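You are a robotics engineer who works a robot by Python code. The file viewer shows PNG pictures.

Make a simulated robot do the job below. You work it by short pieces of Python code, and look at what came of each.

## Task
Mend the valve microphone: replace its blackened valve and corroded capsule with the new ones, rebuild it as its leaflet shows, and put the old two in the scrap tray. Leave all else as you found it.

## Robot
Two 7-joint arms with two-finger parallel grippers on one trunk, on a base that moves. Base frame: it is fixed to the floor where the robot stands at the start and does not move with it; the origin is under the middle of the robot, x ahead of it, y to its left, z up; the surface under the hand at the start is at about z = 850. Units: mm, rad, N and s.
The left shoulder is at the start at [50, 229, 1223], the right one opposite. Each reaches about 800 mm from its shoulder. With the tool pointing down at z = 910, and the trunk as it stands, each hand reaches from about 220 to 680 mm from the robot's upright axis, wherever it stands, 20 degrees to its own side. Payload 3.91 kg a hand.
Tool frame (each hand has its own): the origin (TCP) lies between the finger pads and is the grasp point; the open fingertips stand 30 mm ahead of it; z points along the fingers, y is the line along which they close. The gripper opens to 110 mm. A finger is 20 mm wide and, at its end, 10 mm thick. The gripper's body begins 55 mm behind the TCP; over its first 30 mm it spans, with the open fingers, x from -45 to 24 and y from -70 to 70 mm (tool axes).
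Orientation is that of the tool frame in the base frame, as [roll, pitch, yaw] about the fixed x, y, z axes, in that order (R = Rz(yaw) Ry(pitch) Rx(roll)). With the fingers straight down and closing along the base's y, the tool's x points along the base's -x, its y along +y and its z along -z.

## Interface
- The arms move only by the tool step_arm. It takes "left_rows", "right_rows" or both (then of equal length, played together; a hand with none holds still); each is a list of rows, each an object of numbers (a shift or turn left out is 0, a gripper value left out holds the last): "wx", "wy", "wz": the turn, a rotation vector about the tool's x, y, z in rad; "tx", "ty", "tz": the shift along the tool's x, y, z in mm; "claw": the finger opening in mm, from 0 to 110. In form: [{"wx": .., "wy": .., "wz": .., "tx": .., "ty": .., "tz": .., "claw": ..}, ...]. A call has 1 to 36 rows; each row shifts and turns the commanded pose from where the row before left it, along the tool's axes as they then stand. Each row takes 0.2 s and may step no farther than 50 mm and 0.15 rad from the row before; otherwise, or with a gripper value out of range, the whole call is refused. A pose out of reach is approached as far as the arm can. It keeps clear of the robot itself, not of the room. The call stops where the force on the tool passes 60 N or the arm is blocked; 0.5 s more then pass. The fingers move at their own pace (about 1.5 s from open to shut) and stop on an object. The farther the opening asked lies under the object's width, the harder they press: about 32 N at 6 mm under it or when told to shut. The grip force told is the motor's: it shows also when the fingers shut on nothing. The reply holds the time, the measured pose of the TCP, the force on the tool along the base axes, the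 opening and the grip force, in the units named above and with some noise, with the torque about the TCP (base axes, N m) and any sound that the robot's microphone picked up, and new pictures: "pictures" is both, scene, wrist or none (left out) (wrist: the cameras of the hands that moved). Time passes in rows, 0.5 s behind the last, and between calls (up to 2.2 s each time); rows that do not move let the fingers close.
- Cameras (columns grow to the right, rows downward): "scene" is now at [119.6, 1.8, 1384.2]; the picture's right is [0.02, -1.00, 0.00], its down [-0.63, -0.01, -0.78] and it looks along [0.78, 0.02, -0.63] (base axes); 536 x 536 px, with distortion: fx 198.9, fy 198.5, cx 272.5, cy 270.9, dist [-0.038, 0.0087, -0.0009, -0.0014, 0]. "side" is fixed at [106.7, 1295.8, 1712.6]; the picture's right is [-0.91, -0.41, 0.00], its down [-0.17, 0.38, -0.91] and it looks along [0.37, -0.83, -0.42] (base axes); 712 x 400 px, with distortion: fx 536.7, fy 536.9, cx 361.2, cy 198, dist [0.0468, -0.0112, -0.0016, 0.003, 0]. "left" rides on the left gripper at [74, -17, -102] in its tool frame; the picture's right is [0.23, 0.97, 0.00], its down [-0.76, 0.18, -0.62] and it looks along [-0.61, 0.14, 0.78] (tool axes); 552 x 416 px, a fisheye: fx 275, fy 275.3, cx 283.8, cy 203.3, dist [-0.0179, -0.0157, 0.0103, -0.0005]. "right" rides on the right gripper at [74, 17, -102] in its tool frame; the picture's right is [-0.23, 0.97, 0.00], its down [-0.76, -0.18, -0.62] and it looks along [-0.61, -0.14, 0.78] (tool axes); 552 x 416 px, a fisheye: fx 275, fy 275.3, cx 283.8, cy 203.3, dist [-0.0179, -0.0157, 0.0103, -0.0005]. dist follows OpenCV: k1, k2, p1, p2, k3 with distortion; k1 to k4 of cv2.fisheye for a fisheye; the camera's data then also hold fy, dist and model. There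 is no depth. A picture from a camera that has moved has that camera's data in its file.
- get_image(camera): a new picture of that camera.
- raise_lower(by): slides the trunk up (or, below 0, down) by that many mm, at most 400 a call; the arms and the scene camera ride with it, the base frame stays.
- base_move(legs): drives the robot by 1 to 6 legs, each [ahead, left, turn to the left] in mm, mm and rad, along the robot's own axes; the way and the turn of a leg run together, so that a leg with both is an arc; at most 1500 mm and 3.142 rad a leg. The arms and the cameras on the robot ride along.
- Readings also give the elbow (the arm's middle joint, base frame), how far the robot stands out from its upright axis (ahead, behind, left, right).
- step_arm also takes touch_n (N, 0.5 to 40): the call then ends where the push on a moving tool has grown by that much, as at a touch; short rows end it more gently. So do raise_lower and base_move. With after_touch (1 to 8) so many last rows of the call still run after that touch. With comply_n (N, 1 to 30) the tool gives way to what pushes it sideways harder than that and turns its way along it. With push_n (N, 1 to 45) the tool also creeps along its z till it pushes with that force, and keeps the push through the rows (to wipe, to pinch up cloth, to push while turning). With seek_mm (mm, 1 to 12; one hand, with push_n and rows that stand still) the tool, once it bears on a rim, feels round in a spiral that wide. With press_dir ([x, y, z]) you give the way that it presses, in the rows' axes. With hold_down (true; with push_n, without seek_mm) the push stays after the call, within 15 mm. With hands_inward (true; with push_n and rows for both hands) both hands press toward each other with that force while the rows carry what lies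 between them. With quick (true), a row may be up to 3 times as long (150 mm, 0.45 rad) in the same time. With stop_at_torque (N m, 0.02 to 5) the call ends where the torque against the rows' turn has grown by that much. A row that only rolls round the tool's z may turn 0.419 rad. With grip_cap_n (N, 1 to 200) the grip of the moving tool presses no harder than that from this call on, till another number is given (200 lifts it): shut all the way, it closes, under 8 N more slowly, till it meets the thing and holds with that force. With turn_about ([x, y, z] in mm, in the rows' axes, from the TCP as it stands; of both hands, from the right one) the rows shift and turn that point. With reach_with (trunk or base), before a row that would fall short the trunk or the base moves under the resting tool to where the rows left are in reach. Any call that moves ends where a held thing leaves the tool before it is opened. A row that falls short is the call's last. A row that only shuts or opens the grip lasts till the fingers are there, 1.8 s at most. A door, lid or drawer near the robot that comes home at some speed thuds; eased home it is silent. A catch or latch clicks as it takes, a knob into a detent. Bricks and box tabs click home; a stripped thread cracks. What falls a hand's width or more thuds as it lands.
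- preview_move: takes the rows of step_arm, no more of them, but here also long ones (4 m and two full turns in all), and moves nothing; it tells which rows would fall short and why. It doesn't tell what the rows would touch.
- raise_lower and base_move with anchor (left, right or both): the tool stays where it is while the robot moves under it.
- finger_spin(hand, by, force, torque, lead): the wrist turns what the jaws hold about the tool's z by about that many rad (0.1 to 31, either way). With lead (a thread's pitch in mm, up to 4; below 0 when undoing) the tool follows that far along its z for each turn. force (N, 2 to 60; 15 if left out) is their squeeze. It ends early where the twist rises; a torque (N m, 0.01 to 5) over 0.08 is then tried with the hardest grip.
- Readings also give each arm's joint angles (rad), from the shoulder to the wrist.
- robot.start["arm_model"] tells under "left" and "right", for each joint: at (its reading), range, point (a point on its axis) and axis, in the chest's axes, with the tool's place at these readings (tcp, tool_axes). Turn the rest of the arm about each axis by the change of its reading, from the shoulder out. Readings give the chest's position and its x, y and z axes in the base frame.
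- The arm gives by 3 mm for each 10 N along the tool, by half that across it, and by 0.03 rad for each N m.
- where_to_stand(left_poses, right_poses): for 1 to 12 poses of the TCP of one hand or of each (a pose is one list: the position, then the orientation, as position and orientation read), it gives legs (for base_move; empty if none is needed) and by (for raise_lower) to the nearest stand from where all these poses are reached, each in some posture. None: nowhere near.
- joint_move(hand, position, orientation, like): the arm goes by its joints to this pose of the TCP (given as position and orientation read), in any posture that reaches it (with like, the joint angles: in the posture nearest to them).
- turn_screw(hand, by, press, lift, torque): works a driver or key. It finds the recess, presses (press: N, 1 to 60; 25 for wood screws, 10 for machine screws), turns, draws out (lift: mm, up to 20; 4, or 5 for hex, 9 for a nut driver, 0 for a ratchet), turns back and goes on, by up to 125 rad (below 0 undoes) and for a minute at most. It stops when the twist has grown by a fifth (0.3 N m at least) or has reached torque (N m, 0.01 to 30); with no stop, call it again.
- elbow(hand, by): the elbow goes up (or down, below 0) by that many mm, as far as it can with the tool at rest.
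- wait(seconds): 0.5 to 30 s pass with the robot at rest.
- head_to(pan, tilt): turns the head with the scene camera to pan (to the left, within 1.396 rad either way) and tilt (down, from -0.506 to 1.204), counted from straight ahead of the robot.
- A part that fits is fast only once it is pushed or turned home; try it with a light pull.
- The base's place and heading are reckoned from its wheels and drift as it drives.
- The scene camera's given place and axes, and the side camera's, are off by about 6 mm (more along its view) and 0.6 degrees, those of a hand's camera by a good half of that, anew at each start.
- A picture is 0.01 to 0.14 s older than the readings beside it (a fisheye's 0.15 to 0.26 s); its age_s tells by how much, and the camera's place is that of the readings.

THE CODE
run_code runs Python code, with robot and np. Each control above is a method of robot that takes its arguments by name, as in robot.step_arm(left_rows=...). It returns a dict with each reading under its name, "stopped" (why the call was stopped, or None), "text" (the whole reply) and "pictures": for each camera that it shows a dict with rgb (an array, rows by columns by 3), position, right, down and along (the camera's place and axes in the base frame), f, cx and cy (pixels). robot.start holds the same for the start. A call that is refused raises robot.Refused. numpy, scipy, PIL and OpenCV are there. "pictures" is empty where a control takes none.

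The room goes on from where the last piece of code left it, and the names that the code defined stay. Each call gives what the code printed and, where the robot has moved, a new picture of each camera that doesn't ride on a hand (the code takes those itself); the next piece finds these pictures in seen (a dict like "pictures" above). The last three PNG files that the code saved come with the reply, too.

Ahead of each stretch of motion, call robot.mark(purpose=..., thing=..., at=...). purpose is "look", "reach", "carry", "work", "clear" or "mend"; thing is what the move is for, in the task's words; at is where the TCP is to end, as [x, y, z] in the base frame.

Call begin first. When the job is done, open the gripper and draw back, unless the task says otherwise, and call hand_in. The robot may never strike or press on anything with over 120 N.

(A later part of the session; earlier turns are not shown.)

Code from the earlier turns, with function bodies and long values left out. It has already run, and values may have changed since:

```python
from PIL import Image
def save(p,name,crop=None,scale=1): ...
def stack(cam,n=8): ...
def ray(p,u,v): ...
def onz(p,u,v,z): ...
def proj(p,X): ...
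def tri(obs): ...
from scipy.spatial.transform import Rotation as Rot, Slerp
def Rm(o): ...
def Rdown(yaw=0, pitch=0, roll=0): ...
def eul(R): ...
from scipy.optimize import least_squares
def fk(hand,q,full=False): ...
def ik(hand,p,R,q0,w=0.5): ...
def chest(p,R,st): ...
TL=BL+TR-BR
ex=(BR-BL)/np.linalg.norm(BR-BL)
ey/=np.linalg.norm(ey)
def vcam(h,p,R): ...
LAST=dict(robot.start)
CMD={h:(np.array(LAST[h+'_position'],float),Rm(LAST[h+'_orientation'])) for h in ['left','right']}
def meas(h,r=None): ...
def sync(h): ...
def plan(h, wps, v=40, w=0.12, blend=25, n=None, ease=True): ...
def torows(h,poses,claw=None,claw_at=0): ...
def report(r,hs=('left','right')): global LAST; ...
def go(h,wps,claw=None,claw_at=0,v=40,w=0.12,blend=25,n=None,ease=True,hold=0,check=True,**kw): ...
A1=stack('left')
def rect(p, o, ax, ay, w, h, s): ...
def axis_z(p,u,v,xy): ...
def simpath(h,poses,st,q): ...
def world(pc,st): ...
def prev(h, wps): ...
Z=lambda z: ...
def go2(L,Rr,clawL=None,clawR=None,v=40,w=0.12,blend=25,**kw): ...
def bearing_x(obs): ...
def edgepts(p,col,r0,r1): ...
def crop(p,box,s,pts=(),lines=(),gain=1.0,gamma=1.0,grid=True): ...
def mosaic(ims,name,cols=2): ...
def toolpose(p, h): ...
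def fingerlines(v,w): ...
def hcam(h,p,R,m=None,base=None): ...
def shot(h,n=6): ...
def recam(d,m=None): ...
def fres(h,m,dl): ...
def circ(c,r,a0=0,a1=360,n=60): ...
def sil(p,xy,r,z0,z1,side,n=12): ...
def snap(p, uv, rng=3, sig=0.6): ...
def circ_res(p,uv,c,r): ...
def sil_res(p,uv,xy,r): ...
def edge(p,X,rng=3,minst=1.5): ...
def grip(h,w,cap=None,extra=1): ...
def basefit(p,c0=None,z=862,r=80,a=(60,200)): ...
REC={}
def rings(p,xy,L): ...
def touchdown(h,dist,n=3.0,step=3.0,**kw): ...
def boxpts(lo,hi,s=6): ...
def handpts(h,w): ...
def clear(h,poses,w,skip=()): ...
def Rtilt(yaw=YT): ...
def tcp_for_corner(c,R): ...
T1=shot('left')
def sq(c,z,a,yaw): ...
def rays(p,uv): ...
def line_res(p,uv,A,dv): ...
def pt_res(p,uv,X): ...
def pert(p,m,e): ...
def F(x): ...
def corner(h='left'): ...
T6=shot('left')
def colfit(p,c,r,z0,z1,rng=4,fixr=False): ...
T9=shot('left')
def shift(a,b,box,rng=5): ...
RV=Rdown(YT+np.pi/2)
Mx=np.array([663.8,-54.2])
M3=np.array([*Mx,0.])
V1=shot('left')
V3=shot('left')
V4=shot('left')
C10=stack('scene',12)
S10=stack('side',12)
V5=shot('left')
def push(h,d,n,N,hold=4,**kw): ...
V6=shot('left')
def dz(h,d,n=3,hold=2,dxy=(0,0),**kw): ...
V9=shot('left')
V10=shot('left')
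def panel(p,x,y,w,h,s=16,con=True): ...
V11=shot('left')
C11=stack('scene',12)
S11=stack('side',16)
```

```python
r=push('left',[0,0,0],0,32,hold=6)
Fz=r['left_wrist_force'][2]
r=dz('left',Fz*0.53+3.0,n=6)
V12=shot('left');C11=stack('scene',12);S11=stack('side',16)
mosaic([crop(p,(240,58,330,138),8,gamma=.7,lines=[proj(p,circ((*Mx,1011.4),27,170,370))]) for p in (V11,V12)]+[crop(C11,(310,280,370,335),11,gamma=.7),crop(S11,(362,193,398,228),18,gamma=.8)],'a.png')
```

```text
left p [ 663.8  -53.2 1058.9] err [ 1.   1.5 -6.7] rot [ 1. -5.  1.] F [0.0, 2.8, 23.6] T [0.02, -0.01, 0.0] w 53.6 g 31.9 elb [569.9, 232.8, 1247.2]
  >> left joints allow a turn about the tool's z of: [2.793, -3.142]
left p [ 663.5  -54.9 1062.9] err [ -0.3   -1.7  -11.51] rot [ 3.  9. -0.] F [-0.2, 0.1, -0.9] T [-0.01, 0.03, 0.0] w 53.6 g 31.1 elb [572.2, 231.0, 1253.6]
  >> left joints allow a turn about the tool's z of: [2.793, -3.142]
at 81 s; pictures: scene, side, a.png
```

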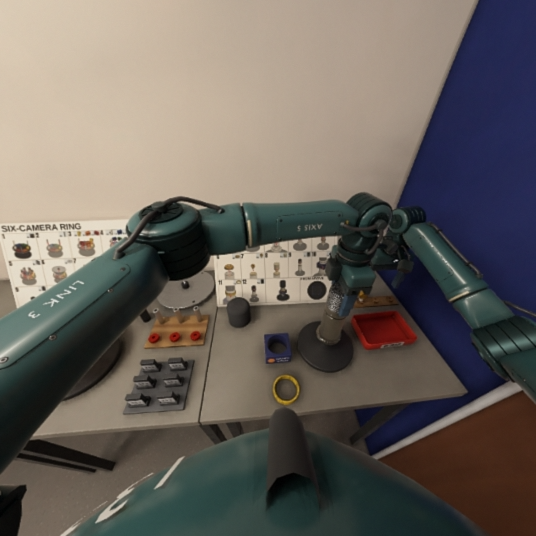

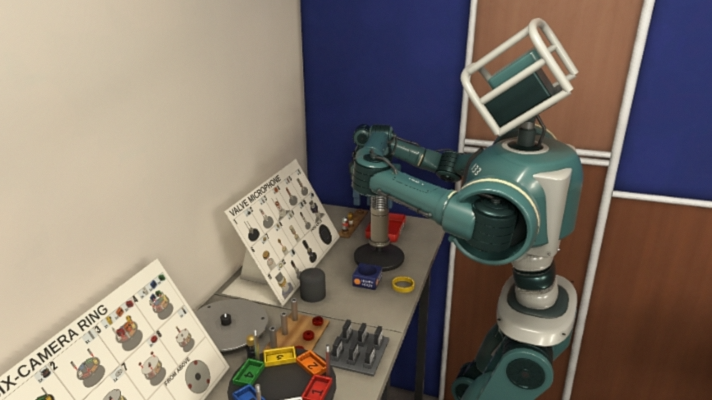

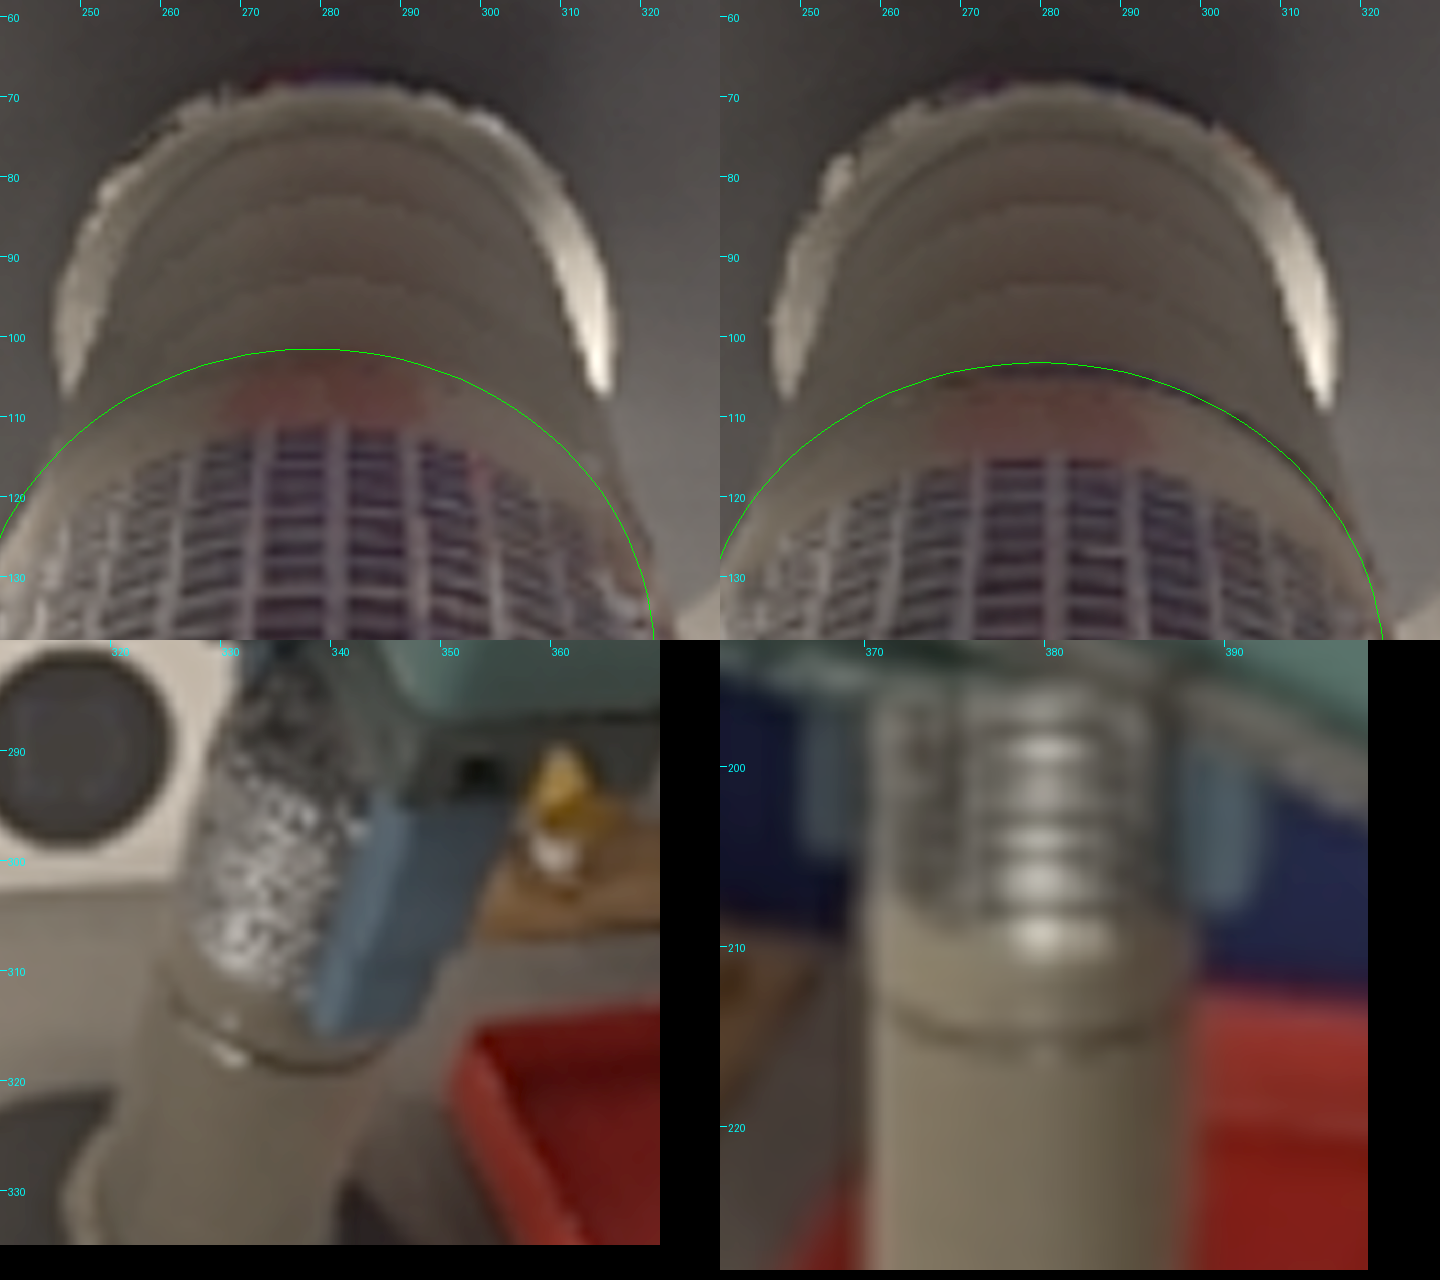

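```python
ST=(223.4,90.2,0,1223.3)
qR=np.array(LAST['right_joint angles']);qL=np.array(LAST['left_joint angles'])
def Rside(az,tilt,camtop):
    return Rdown(az+np.pi,-tilt) if camtop else Rdown(az,tilt)
sync('right')
for az in (0.9,1.2,1.5):
  for tilt in (1.57,1.3):
    for top in (False,True):
        R=Rside(az,tilt,top);tg=M3+Z(1006)-R[:,2]*15
        wps=[(np.array([740,-215,1005]),Rot.from_rotvec((Rot.from_matrix(R@CMD['right'][1].T).as_rotvec())*.4).as_matrix()@CMD['right'][1]),(tg-R[:,2]*70,R),(tg,R)]
        ps=plan('right',wps,n=16,blend=30)
        o=simpath('right',ps,ST,qR);el=np.array([world(fk('right',q,True)[2][3],ST) for q,e in o])
        print(az,tilt,top,'err',round(max(e for q,e in o),1),'elbow end',el[-1].round(),'min y',el[:,1].min().round(),o[-1][0],'|',prev('right',wps)[:110])
```

```text
0.9 1.57 False err 0.0 elbow end [ 246. -240.  931.] min y -368.0 [-0.16  0.33  0.06  2.06  1.62 -0.84 -1.14] | every row is in reach
0.9 1.57 True err 0.0 elbow end [ 260. -140.  913.] min y -312.0 [-0.1  -0.01  0.27  2.06  1.43 -1.19  1.98] | every row is in reach
0.9 1.3 False err 0.0 elbow end [ 273. -296.  955.] min y -373.0 [-0.08  0.53 -0.04  2.17  1.3  -0.87 -0.67] | every row is in reach
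0.9 1.3 True err 0.0 elbow end [ 285. -155.  913.] min y -312.0 [-0.03  0.04  0.23  2.17  1.13 -1.35  2.27] | every row is in reach
1.2 1.57 False err 0.0 elbow end [ 299. -239.  930.] min y -360.0 [ 0.02  0.32  0.1   1.85  1.79 -1.22 -1.23] | every row is in reach
1.2 1.57 True err 0.0 elbow end [ 297. -258.  937.] min y -328.0 [ 0.01  0.39  0.04  1.85  1.84 -1.15  1.89] | every row is in reach
1.2 1.3 False err 0.0 elbow end [ 316. -286.  953.] min y -365.0 [ 0.08  0.5  -0.01  1.97  1.6  -1.19 -0.96] | every row is in reach
1.2 1.3 True err 0.0 elbow end [ 317. -260.  941.] min y -327.0 [ 0.08  0.4   0.06  1.97  1.54 -1.29  2.18] | every row is in reach
1.5 1.57 False err 0.0 elbow end [ 356. -244.  943.] min y -353.0 [ 0.22  0.34  0.04  1.62  1.9  -1.53 -1.3 ] | every row is in reach
1.5 1.57 True err 0.0 elbow end [ 358. -330.  994.] min y -352.0 [ 0.27  0.69 -0.33  1.62  2.27 -1.22  1.67] | every row is in reach
1.5 1.3 False err 0.0 elbow end [ 367. -281.  963.] min y -356.0 [ 0.27  0.48 -0.06  1.73  1.76 -1.49 -1.14] | every row is in reach
1.5 1.3 True err 0.0 elbow end [ 367. -327.  994.] min y -351.0 [ 0.31  0.67 -0.25  1.73  1.93 -1.3   1.95] | every row is in reach
at 81 s; pictures: scene, side
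```

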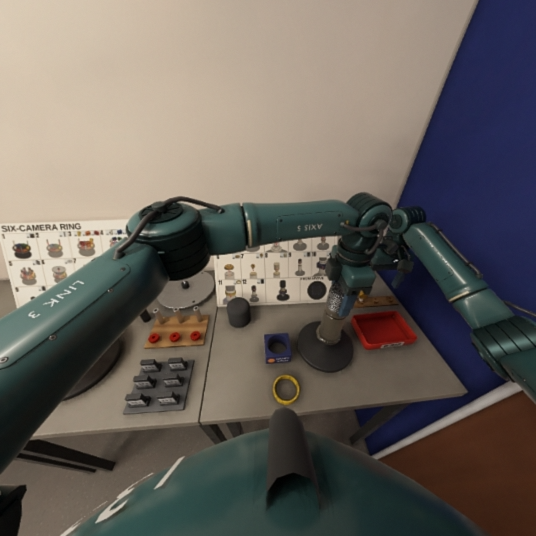

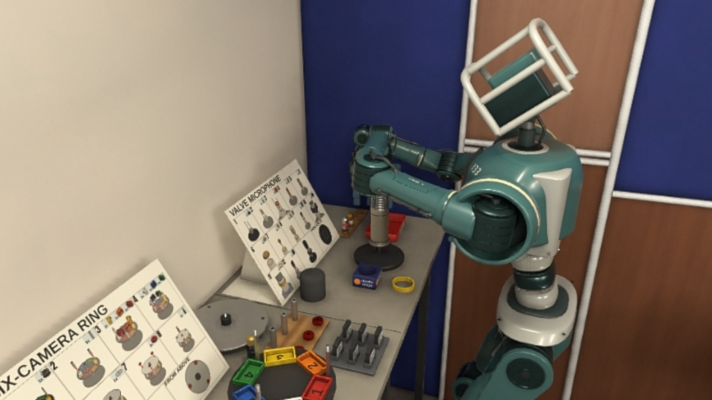

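```python
def panel2(p,x,y,w,h,s=16,off=np.zeros(3),g=1.0):
    a=rect(p,TL+off-ex*15+ex*x-ey*y,ex,-ey,w,h,s).astype(float)
    a=255*np.clip(a/np.percentile(a,90),0,1)**g
    return Image.fromarray(a.astype('uint8'))
o=np.array([13,2,0])
mosaic([panel2(A1,268,108,85,80,9),panel2(T9,268,108,85,95,8,o),panel2(T6,268,108,85,95,8,o),panel2(V1,268,108,85,95,8,o)],'a.png')
```

```text
code62:4: RuntimeWarning: divide by zero encountered in divide
  a=255*np.clip(a/np.percentile(a,90),0,1)**g
code62:4: RuntimeWarning: invalid value encountered in divide
  a=255*np.clip(a/np.percentile(a,90),0,1)**g
code62:5: RuntimeWarning: invalid value encountered in cast
  return Image.fromarray(a.astype('uint8'))
at 81 s; pictures: a.png
```

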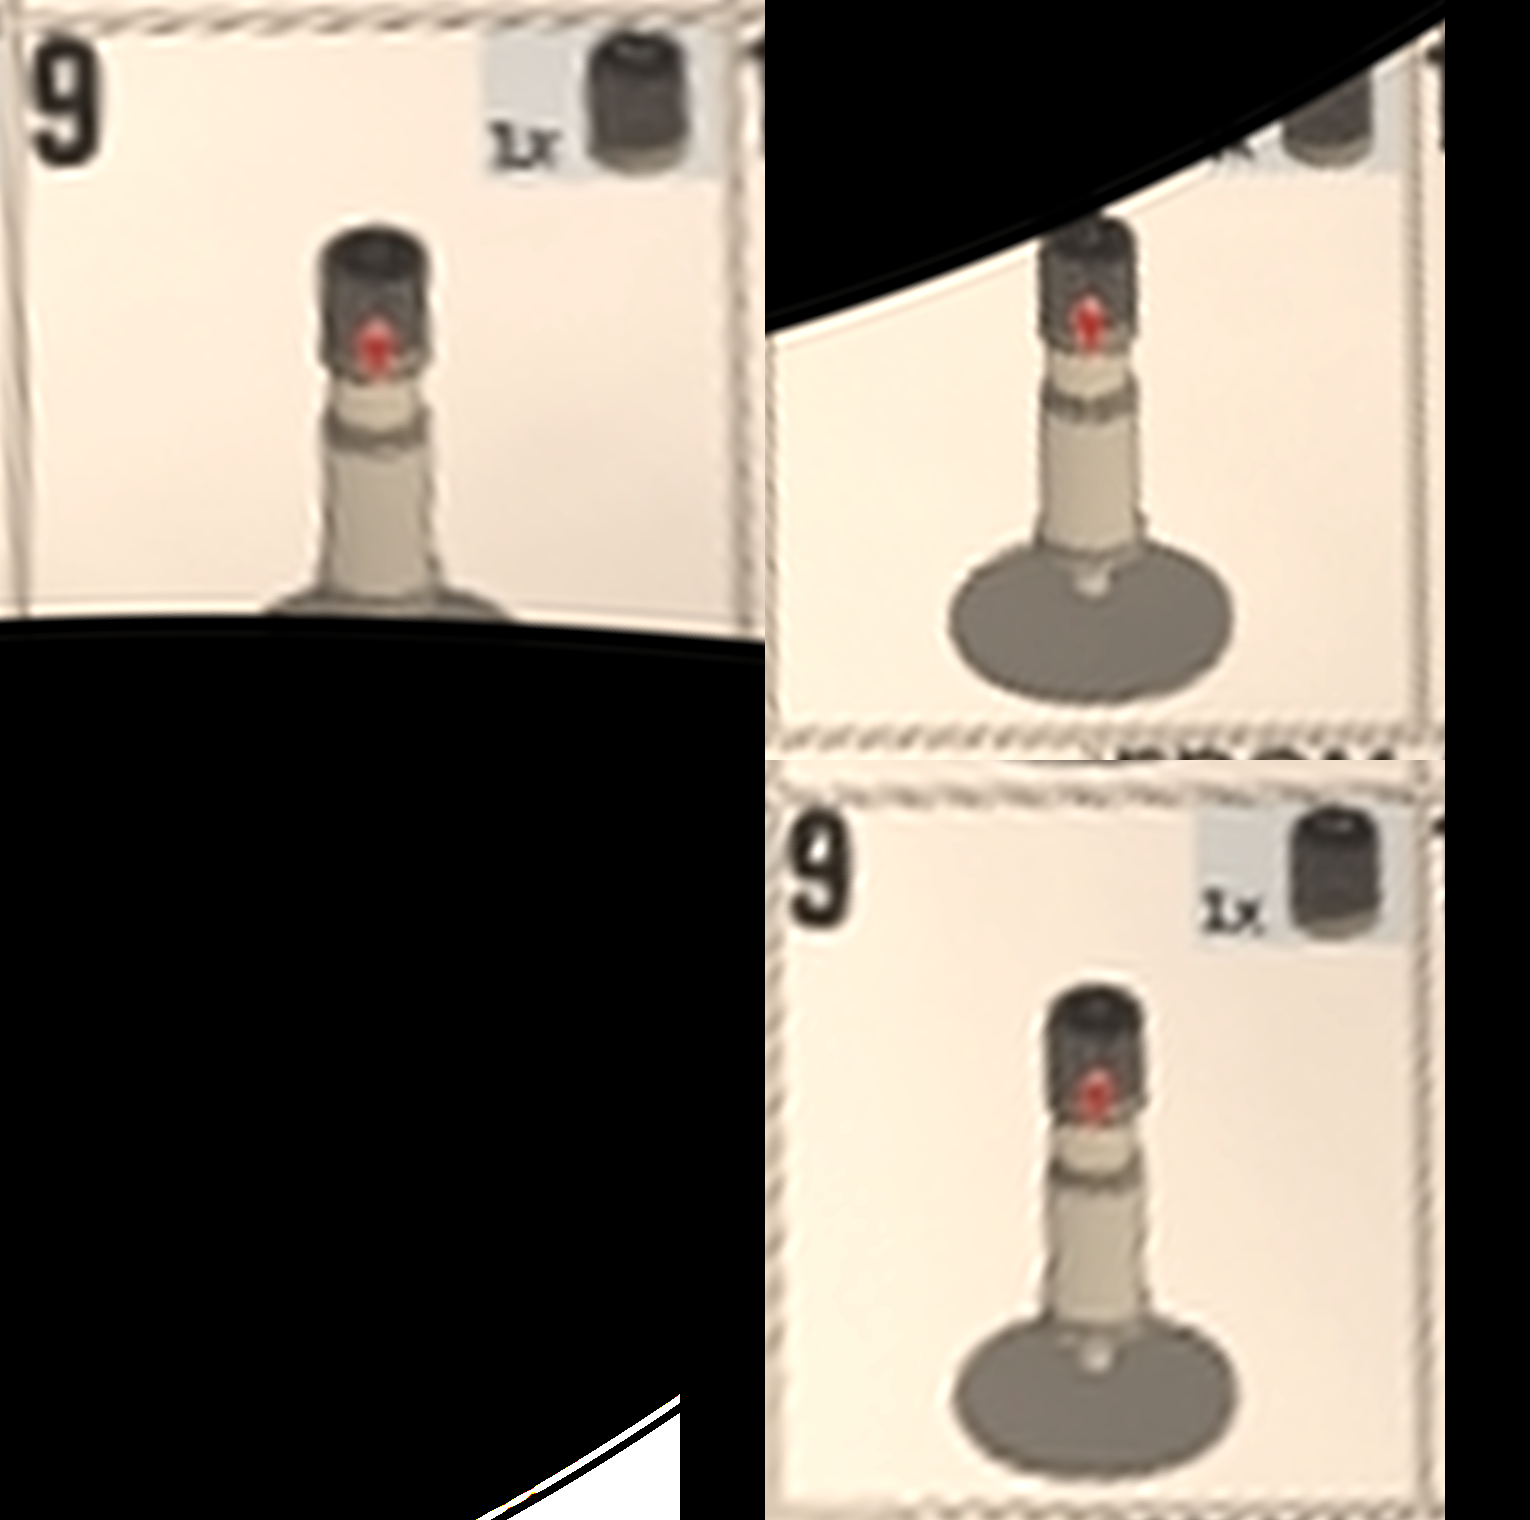

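```python
robot.mark(purpose='mend',thing='deck',at=[663,-55,1043])
sync('left')
r=touchdown('left',5,n=2.5,step=1.5)
r=grip('left',61,extra=0)
V13=shot('left');sync('left')
c=CMD['left'][0].copy()
r=go('left',[([c[0],c[1],1044],None)],n=4,ease=False)
V14=shot('left');C11=stack('scene',12);S11=stack('side',16)
mosaic([crop(p,(210,58,370,238),4,gamma=.7,lines=[proj(p,circ((*Mx,z),27,170,370)) for z in (1011.4,1030.2)]) for p in (V13,V14)]+[crop(C11,(310,280,370,335),11,gamma=.7),crop(S11,(362,193,398,228),18,gamma=.8)],'a.png')
```

```text
STOPPED: stopped in row 3 (left hand): the force on the tool changed by as much as was asked; the commanded pose now lies on the row's line, as far along as the tool got
left p [ 662.9  -54.9 1062.8] err [-0.6  0.   4.9] rot [ 0.  0. -0.] F [0.4, -0.7, -1.4] T [-0.01, 0.01, -0.03] w 53.6 g 31.3 elb [569.8, 233.4, 1247.8]
  >> left joints allow a turn about the tool's z of: [2.793, -3.142] | stopped in row 3 (left hand): the force on the tool changed by as much as was asked; the commanded pose now lies on the row's line, as far along as the tool got
left p [ 663.   -55.  1062.9] err [ 0.1 -0.1  0.1] rot [0. 0. 0.] F [0.2, -0.6, 0.1] T [0.0, 0.0, 0.01] w 61.4 g 0.2 elb [569.8, 233.4, 1247.8]
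  >> left joints allow a turn about the tool's z of: [2.793, -3.142]
left p [ 662.9  -54.7 1044. ] err [-0.1  0.3  0. ] rot [ 0.  0. -0.] F [0.0, -1.2, 0.0] T [-0.01, -0.02, -0.02] w 61.4 g 0.1 elb [570.5, 229.7, 1242.2]
  >> left joints allow a turn about the tool's z of: [2.793, -3.142]
at 84 s; pictures: scene, side, a.png
```

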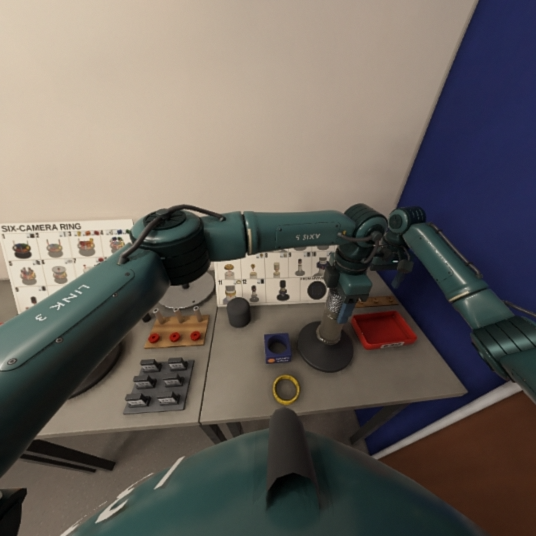

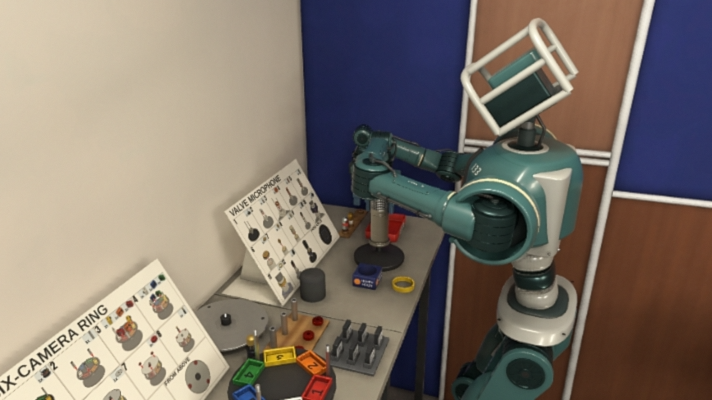

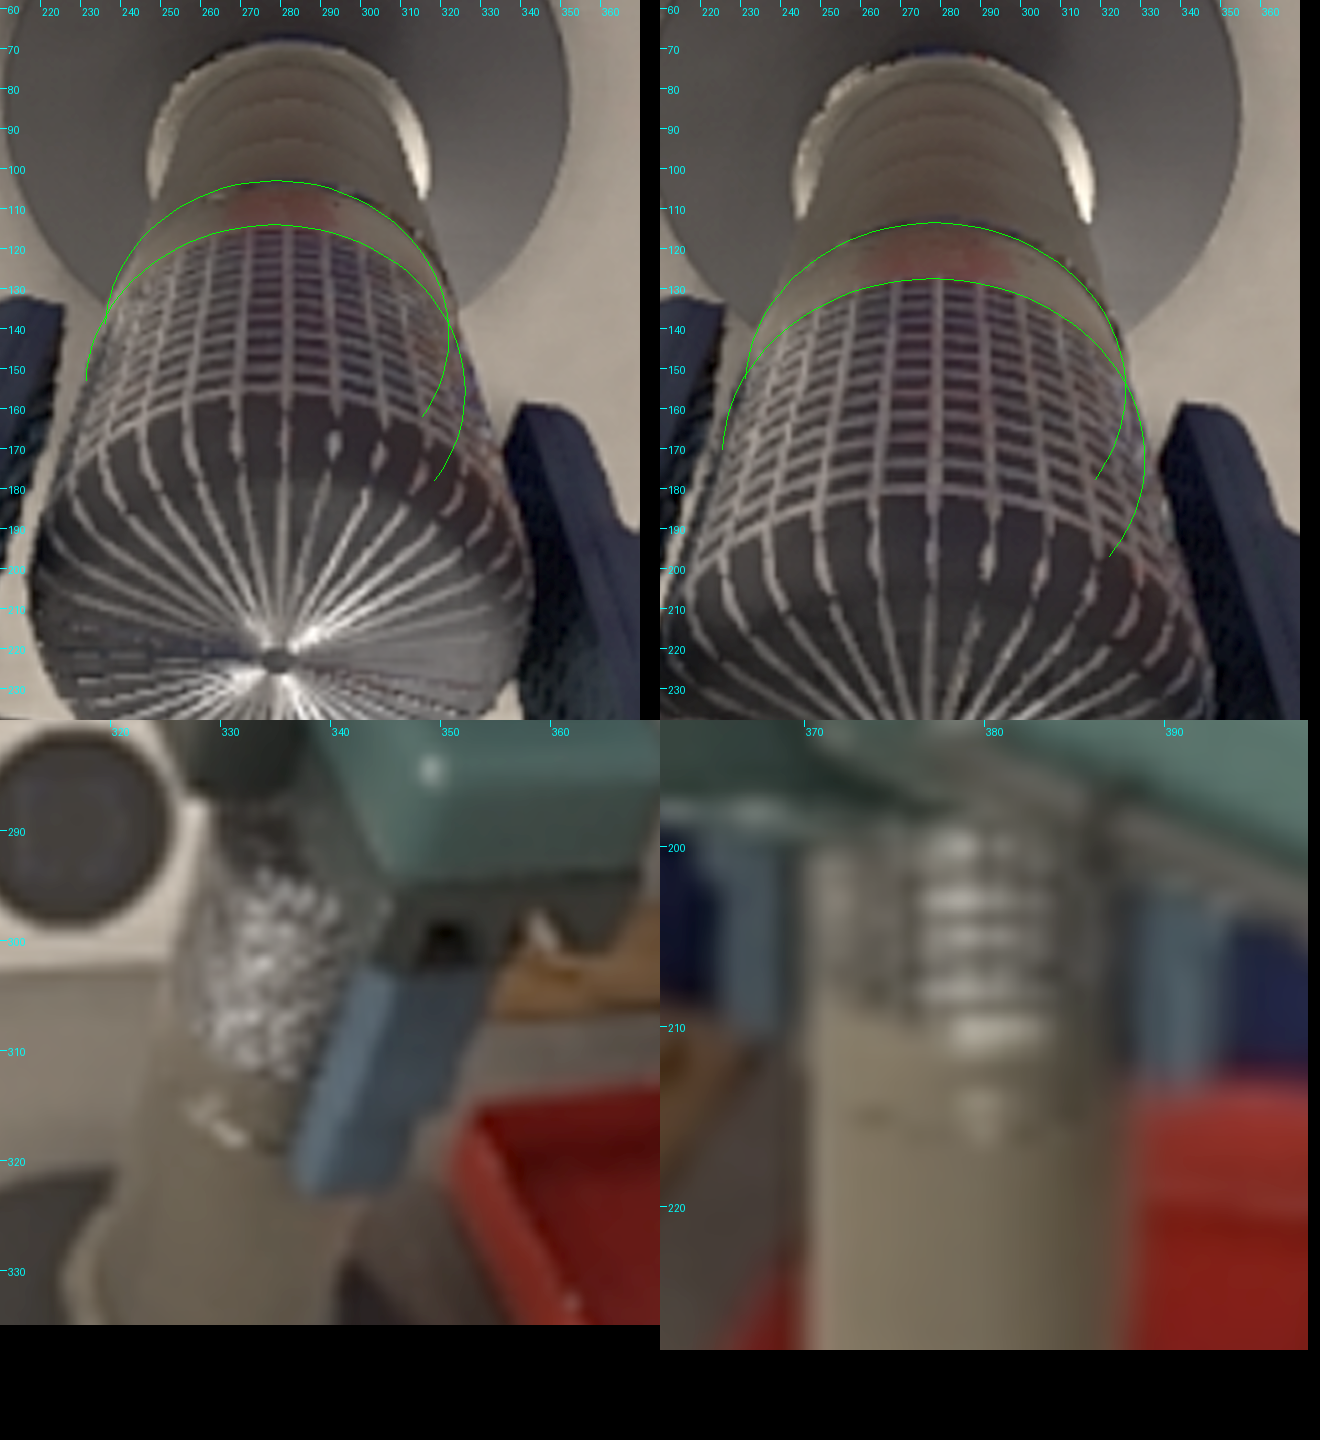

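```python
rows=torows('left',[(CMD['left'][0]-Z(1.2),CMD['left'][1])])
r=robot.step_arm(left_rows=rows+[dict(claw=0),dict()],grip_cap_n=40);report(r,['left']);sync('left')
r=push('left',[0,0,0],0,20,hold=7)
Fz=r['left_wrist_force'][2]
r=dz('left',Fz*0.53+3.0,n=5)
V15=shot('left');C11=stack('scene',12);S11=stack('side',16)
mosaic([crop(p,(210,58,370,238),4,gamma=.7,lines=[proj(p,circ((*Mx,z),27,170,370)) for z in (1011.4,1030.2)]) for p in (V14,V15)]+[crop(C11,(310,280,370,335),11,gamma=.7),crop(S11,(362,193,398,228),18,gamma=.8)],'a.png')
```

```text
left p [ 663.1  -54.2 1043.2] err [ 0.1  0.8 -0.8] rot [ 0.  0. -0.] F [0.5, 0.0, 0.1] T [0.05, 0.01, 0.01] w 53.8 g 32.5 elb [570.5, 229.7, 1242.2]
  >> left joints allow a turn about the tool's z of: [2.793, -3.142]
left p [ 664.   -55.2 1041.5] err [ 0.9 -1.  -1.7] rot [ 2. -5.  3.] F [1.6, 0.5, 21.2] T [0.16, 0.13, -0.08] w 53.8 g 32.1 elb [572.2, 230.2, 1243.1]
  >> left joints allow a turn about the tool's z of: [2.793, -3.142] | heard: snap
left p [ 664.1  -55.2 1041.5] err [  0.1    0.   -14.24] rot [-1.  3. -2.] F [0.9, -2.8, -9.7] T [-0.09, -0.13, -0.01] w 53.8 g 32.0 elb [573.0, 232.0, 1243.4]
  >> left joints allow a turn about the tool's z of: [2.793, -3.142]
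at 88 s; pictures: scene, side, a.png
```

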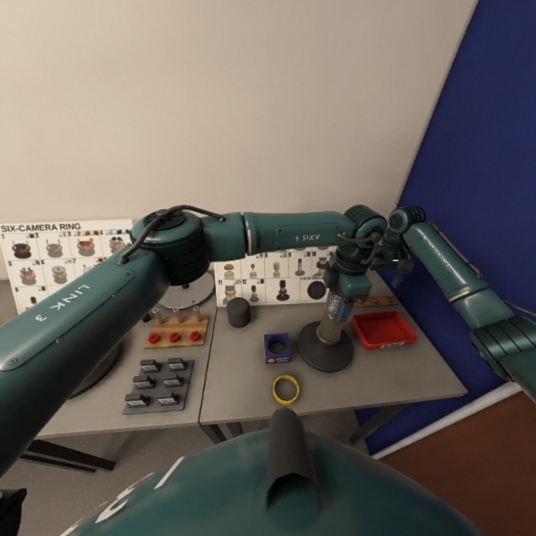

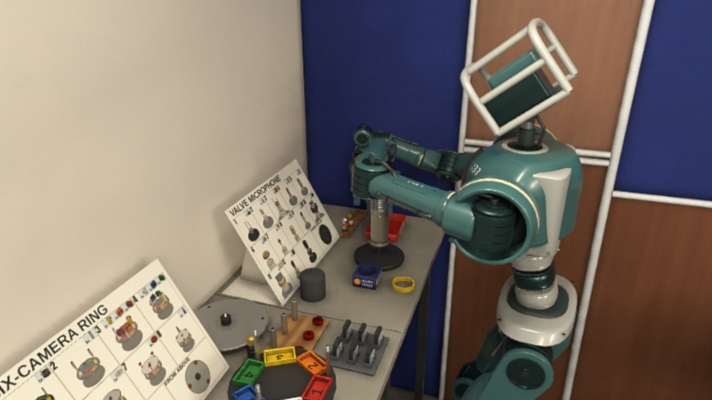

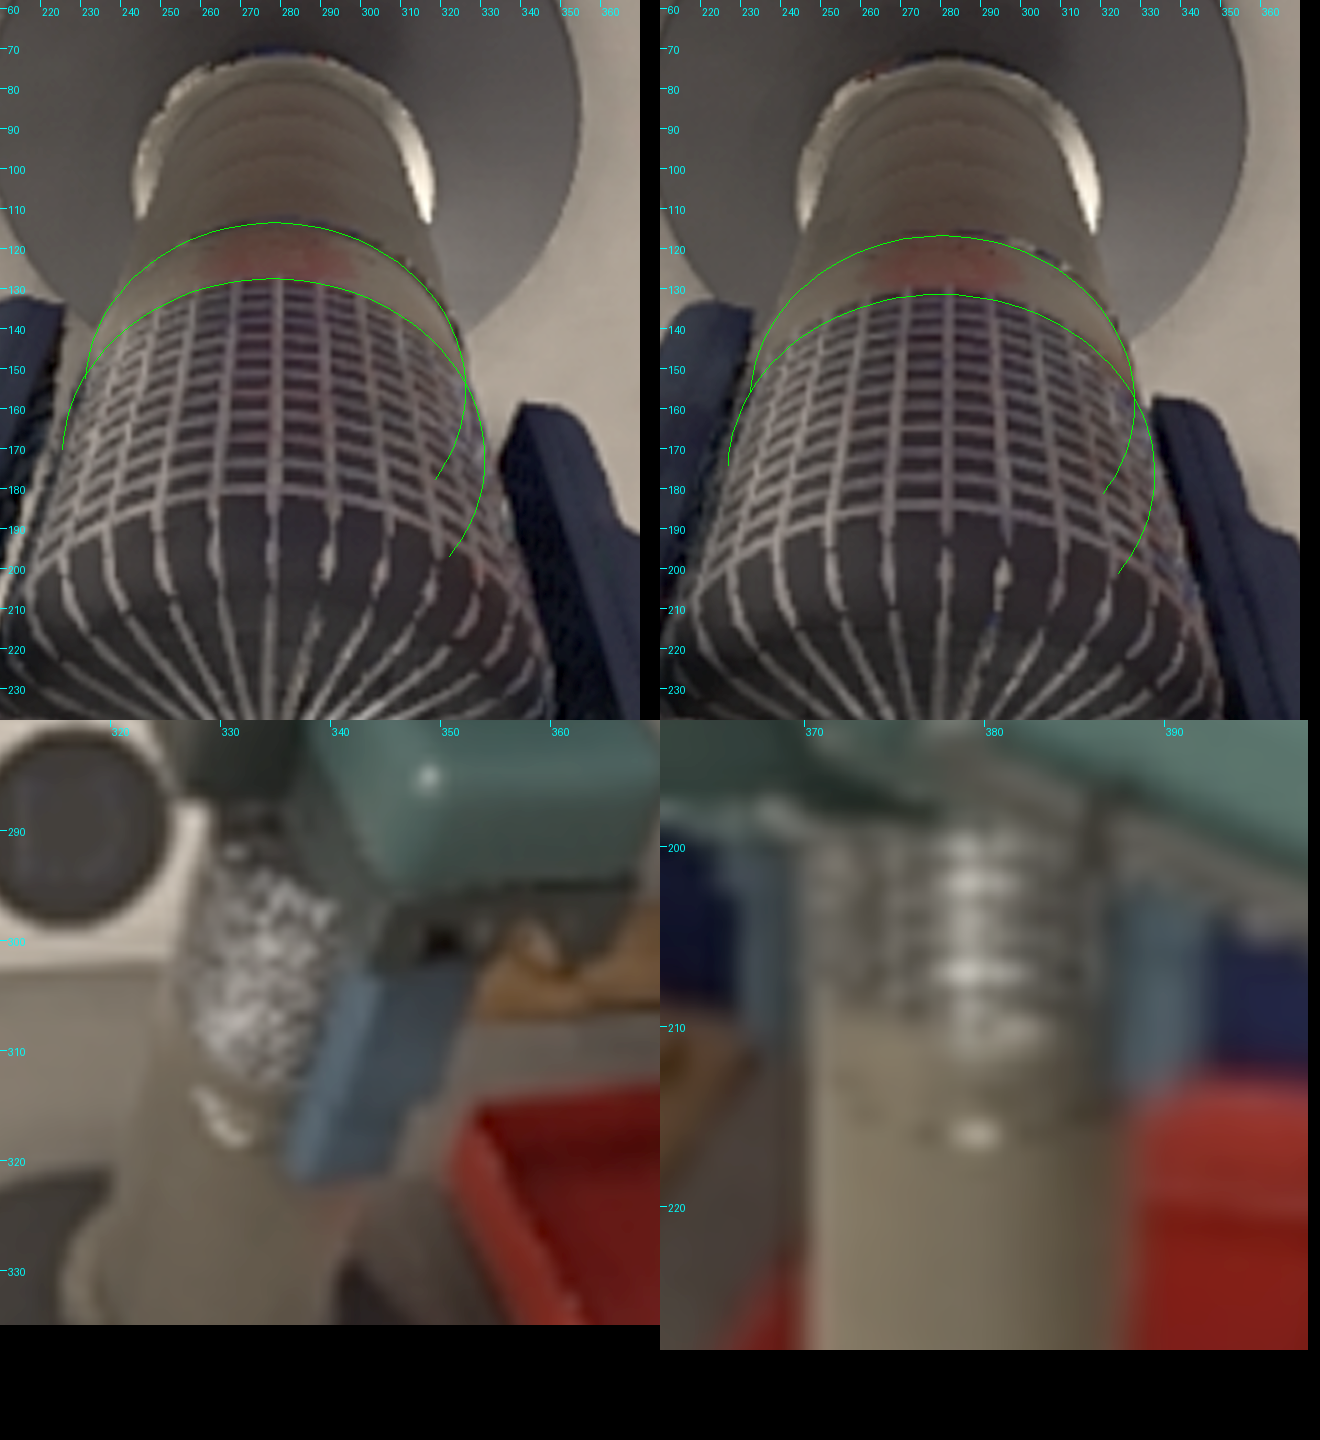

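```python
robot.mark(purpose='reach',thing='grille',at=[663.3,-54.8,1064])
r=robot.step_arm(left_rows=[dict(tz=3.5,claw=61),dict(),dict()]);report(r,['left']);sync('left')
r=go('left',[([663.3,-54.8,1064],RV)],n=3,ease=False)
r=grip('left',0,cap=40,extra=1);V16=shot('left')
REC['grille']=dict(mic=meas('left'),img=V16,w=r['left_gripper_width'])
robot.mark(purpose='work',thing='grille',at=[663.3,-54.8,1076])
r=dz('left',11,n=6,hold=1)
V17=shot('left');C11=stack('scene',12);S11=stack('side',16)
mosaic([crop(p,(210,58,370,238),4,gamma=.7,lines=[proj(p,circ((*Mx,z),27,170,370)) for z in (1011.4,1030.2)]) for p in (V16,V17)]+[crop(C11,(310,280,370,335),11,gamma=.7),crop(S11,(362,193,398,228),18,gamma=.8)],'a.png')
```

```text
left p [ 663.8  -54.2 1042.8] err [ -0.2    1.   -12.94] rot [-1.  3. -2.] F [-0.7, 0.1, 1.3] T [0.0, -0.01, 0.02] w 60.5 g 0.0 elb [573.0, 232.0, 1243.4]
  >> left joints allow a turn about the tool's z of: [2.793, -3.142]
left p [ 662.9  -54.8 1064. ] err [-0.4  0.   0. ] rot [-1.  0. -5.] F [-1.1, 0.3, -0.1] T [0.0, 0.0, -0.03] w 60.5 g 0.1 elb [569.0, 233.1, 1252.5]
  >> left joints allow a turn about the tool's z of: [2.793, -3.142]
left p [ 663.4  -55.8 1062.8] err [ 0.1 -1.  -1.2] rot [-2.  0. -2.] F [3.1, -0.8, 0.0] T [0.0, 0.01, -0.05] w 53.5 g 31.6 elb [569.0, 233.1, 1252.5]
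  >> left joints allow a turn about the tool's z of: [2.793, -3.142]
left p [ 661.6  -55.8 1074.4] err [-1.7 -1.  -0.6] rot [-2.  0. -2.] F [0.0, 0.4, -2.0] T [-0.03, 0.02, -0.01] w 53.5 g 31.9 elb [570.3, 231.9, 1256.2]
  >> left joints allow a turn about the tool's z of: [2.793, -3.142] | heard: pop
at 92 s; pictures: scene, side, a.png
```

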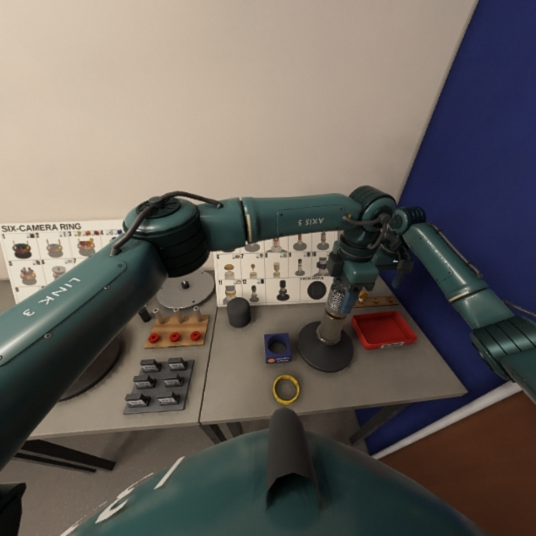

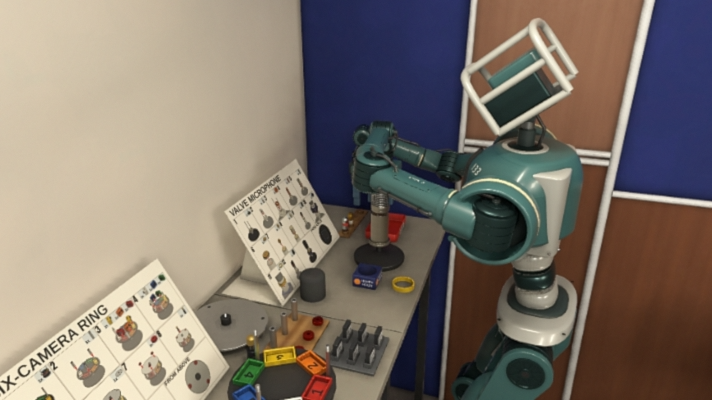

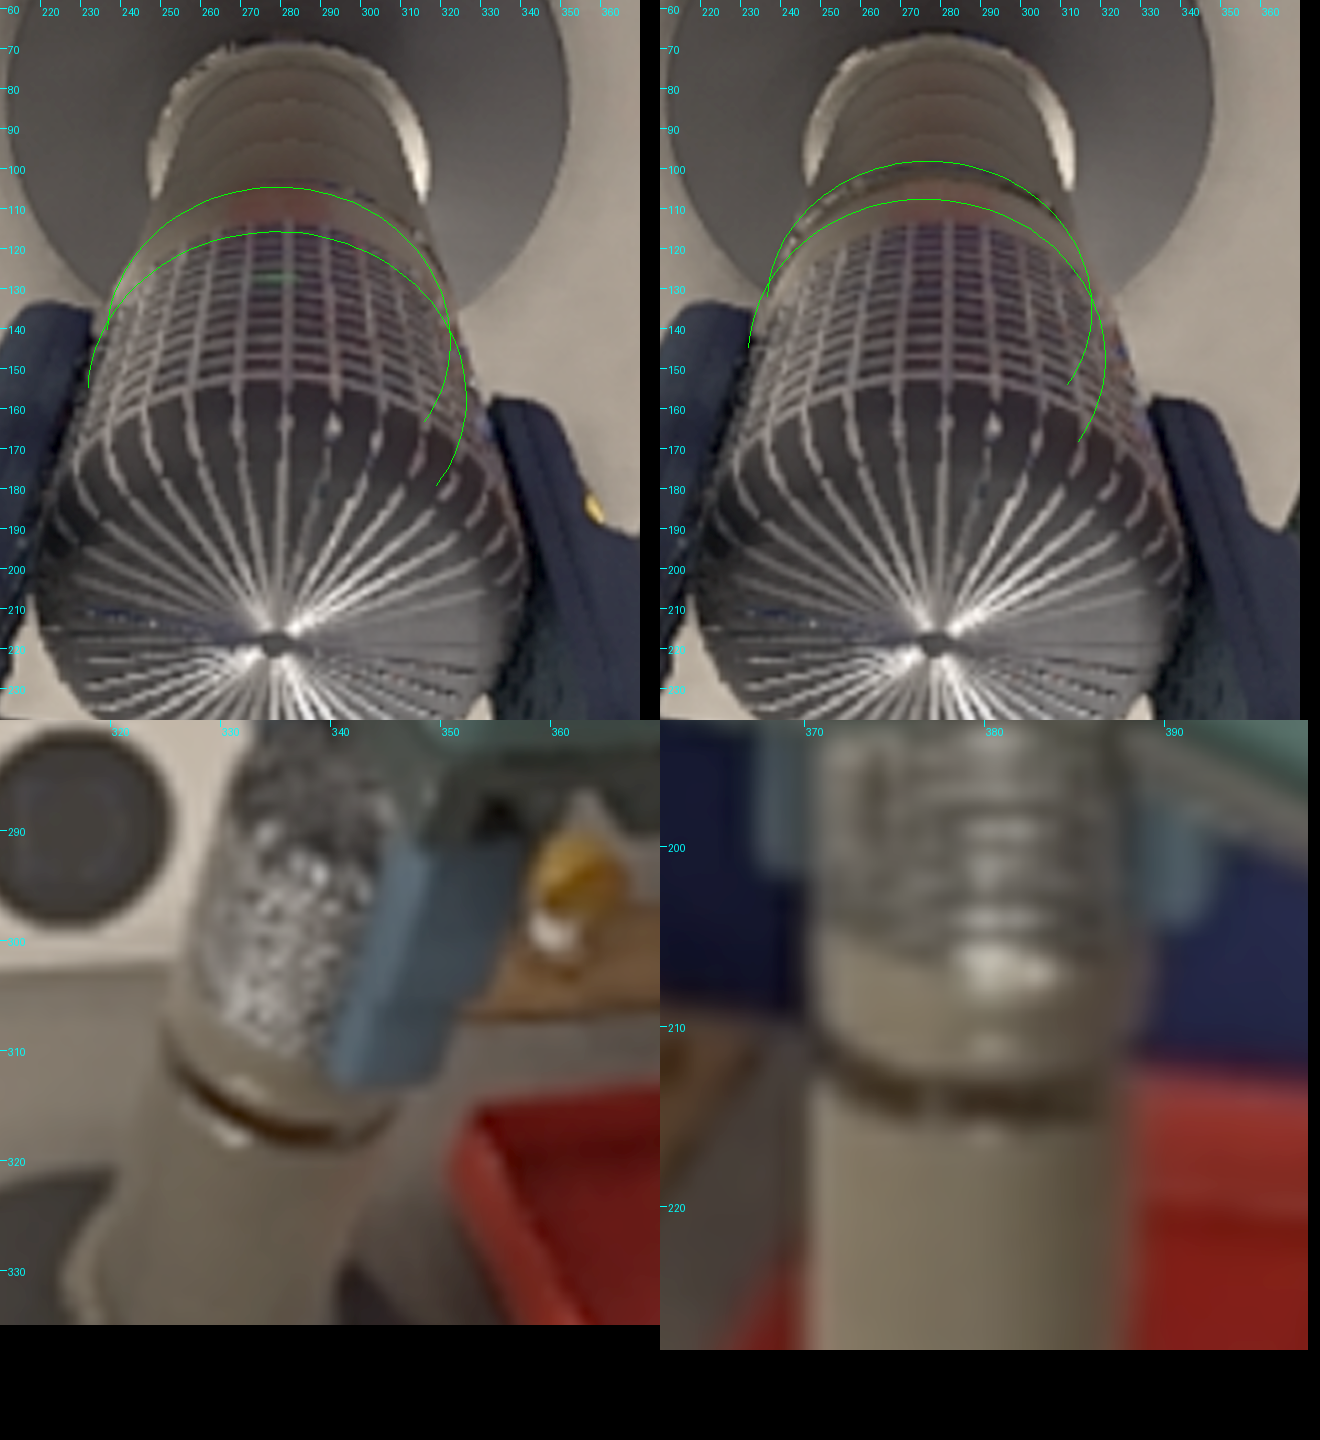

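```python
robot.mark(purpose='mend',thing='deck',at=[663.4,-55.3,1063])
# offset of the mic between the seated picture and now, from the tube's foot flange and the tube's top rim
def flange(p,z=921,r=31.5,c0=None,a=(175,365)):
    c=np.array(Mx if c0 is None else c0)
    for it in range(2):
        e=edge(p,circ((*c,z),r,*a,30),2.5 if it==0 else 1.5,3)
        s=least_squares(lambda x:circ_res(p,e,[*x,z],r),c,loss='soft_l1',f_scale=.3);c=s.x
    return c,round(float(np.std(s.fun)),2)
for n,p in dict(V3=V3,V4=V4,V5=V5,V6=V6,V9=V9,V11=V11,V13=V13,V16=V16,V17=V17).items():
    c,e=flange(p);low=p['tcp']+p['R']@[0,0,50];print(n,p['tcp'],c,e,'low end - mic',low[:2]-c)
```

```text
V3 [ 663.6  -54.  1066.2] [662.64 -54.65] 0.67 low end - mic [0.73 0.63]
V4 [ 663.4  -52.4 1080.1] [662.1  -53.18] 0.69 low end - mic [1.08 0.66]
V5 [ 662.9  -53.8 1070.1] [662.15 -54.95] 0.65 low end - mic [0.53 1.03]
V6 [ 662.4  -54.5 1066.5] [661.7  -55.42] 0.65 low end - mic [0.53 0.81]
V9 [ 662.4  -53.9 1064.8] [662.83 -54.45] 0.6 low end - mic [-0.03  0.34]
V11 [ 662.8  -54.7 1065.6] [662.51 -54.61] 0.63 low end - mic [ 0.29 -0.34]
V13 [ 663.   -55.  1062.9] [662.12 -54.83] 0.58 low end - mic [ 0.7  -0.24]
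V16 [ 663.4  -55.8 1062.8] [662.99 -55.69] 0.7 low end - mic [ 0.39 -0.21]
V17 [ 661.6  -55.8 1074.4] [663.49 -54.51] 0.71 low end - mic [-1.91 -1.4 ]
at 92 s; pictures: none, as the robot has not moved
```

```python
def offs(p,d=50,**k):
    c,e=flange(p,**k);return (p['tcp']+p['R']@[0,0,d])[:2]-c
r=dz('left',-4,n=2,hold=0,dxy=(2.0,.9))
V18=shot('left');o=offs(V18);print(o)
e=np.array([.3,-.25])-o
if np.abs(e).max()<1.3:
    c=CMD['left'][0].copy()
    r=go('left',[(c+[*e,-1],None),(c+[*e,-13],None)],n=7,ease=False,touch_n=3,blend=.5,v=[.5,2])
    V19=shot('left');print(offs(V19))
    C11=stack('scene',12);S11=stack('side',16)
    mosaic([crop(p,(240,58,330,138),8,gamma=.7) for p in (V16,V19)]+[crop(C11,(310,280,370,335),11,gamma=.7),crop(S11,(362,193,398,228),18,gamma=.8)],'a.png')
```

```text
left p [ 663.9  -54.3 1069.5] err [-1.4 -0.4 -1.5] rot [-2.  0. -2.] F [0.7, -0.4, -2.2] T [0.01, 0.04, 0.0] w 53.5 g 32.0 elb [569.9, 234.0, 1252.9]
  >> left joints allow a turn about the tool's z of: [2.793, -3.142]
[0.58 0.4 ]
STOPPED: stopped in row 6 (left hand): the force on the tool changed by as much as was asked; the commanded pose now lies on the row's line, as far along as the tool got
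left p [ 664.1  -54.6 1064. ] err [-0.92 -0.05  6.  ] rot [-2.  0. -2.] F [0.5, 0.1, -1.0] T [-0.01, -0.04, -0.01] w 53.5 g 31.4 elb [572.5, 232.6, 1252.5]
  >> left joints allow a turn about the tool's z of: [2.793, -3.142] | stopped in row 6 (left hand): the force on the tool changed by as much as was asked; the commanded pose now lies on the row's line, as far along as the tool got
[ 0.35 -0.33]
at 95 s; pictures: scene, side, a.png
```

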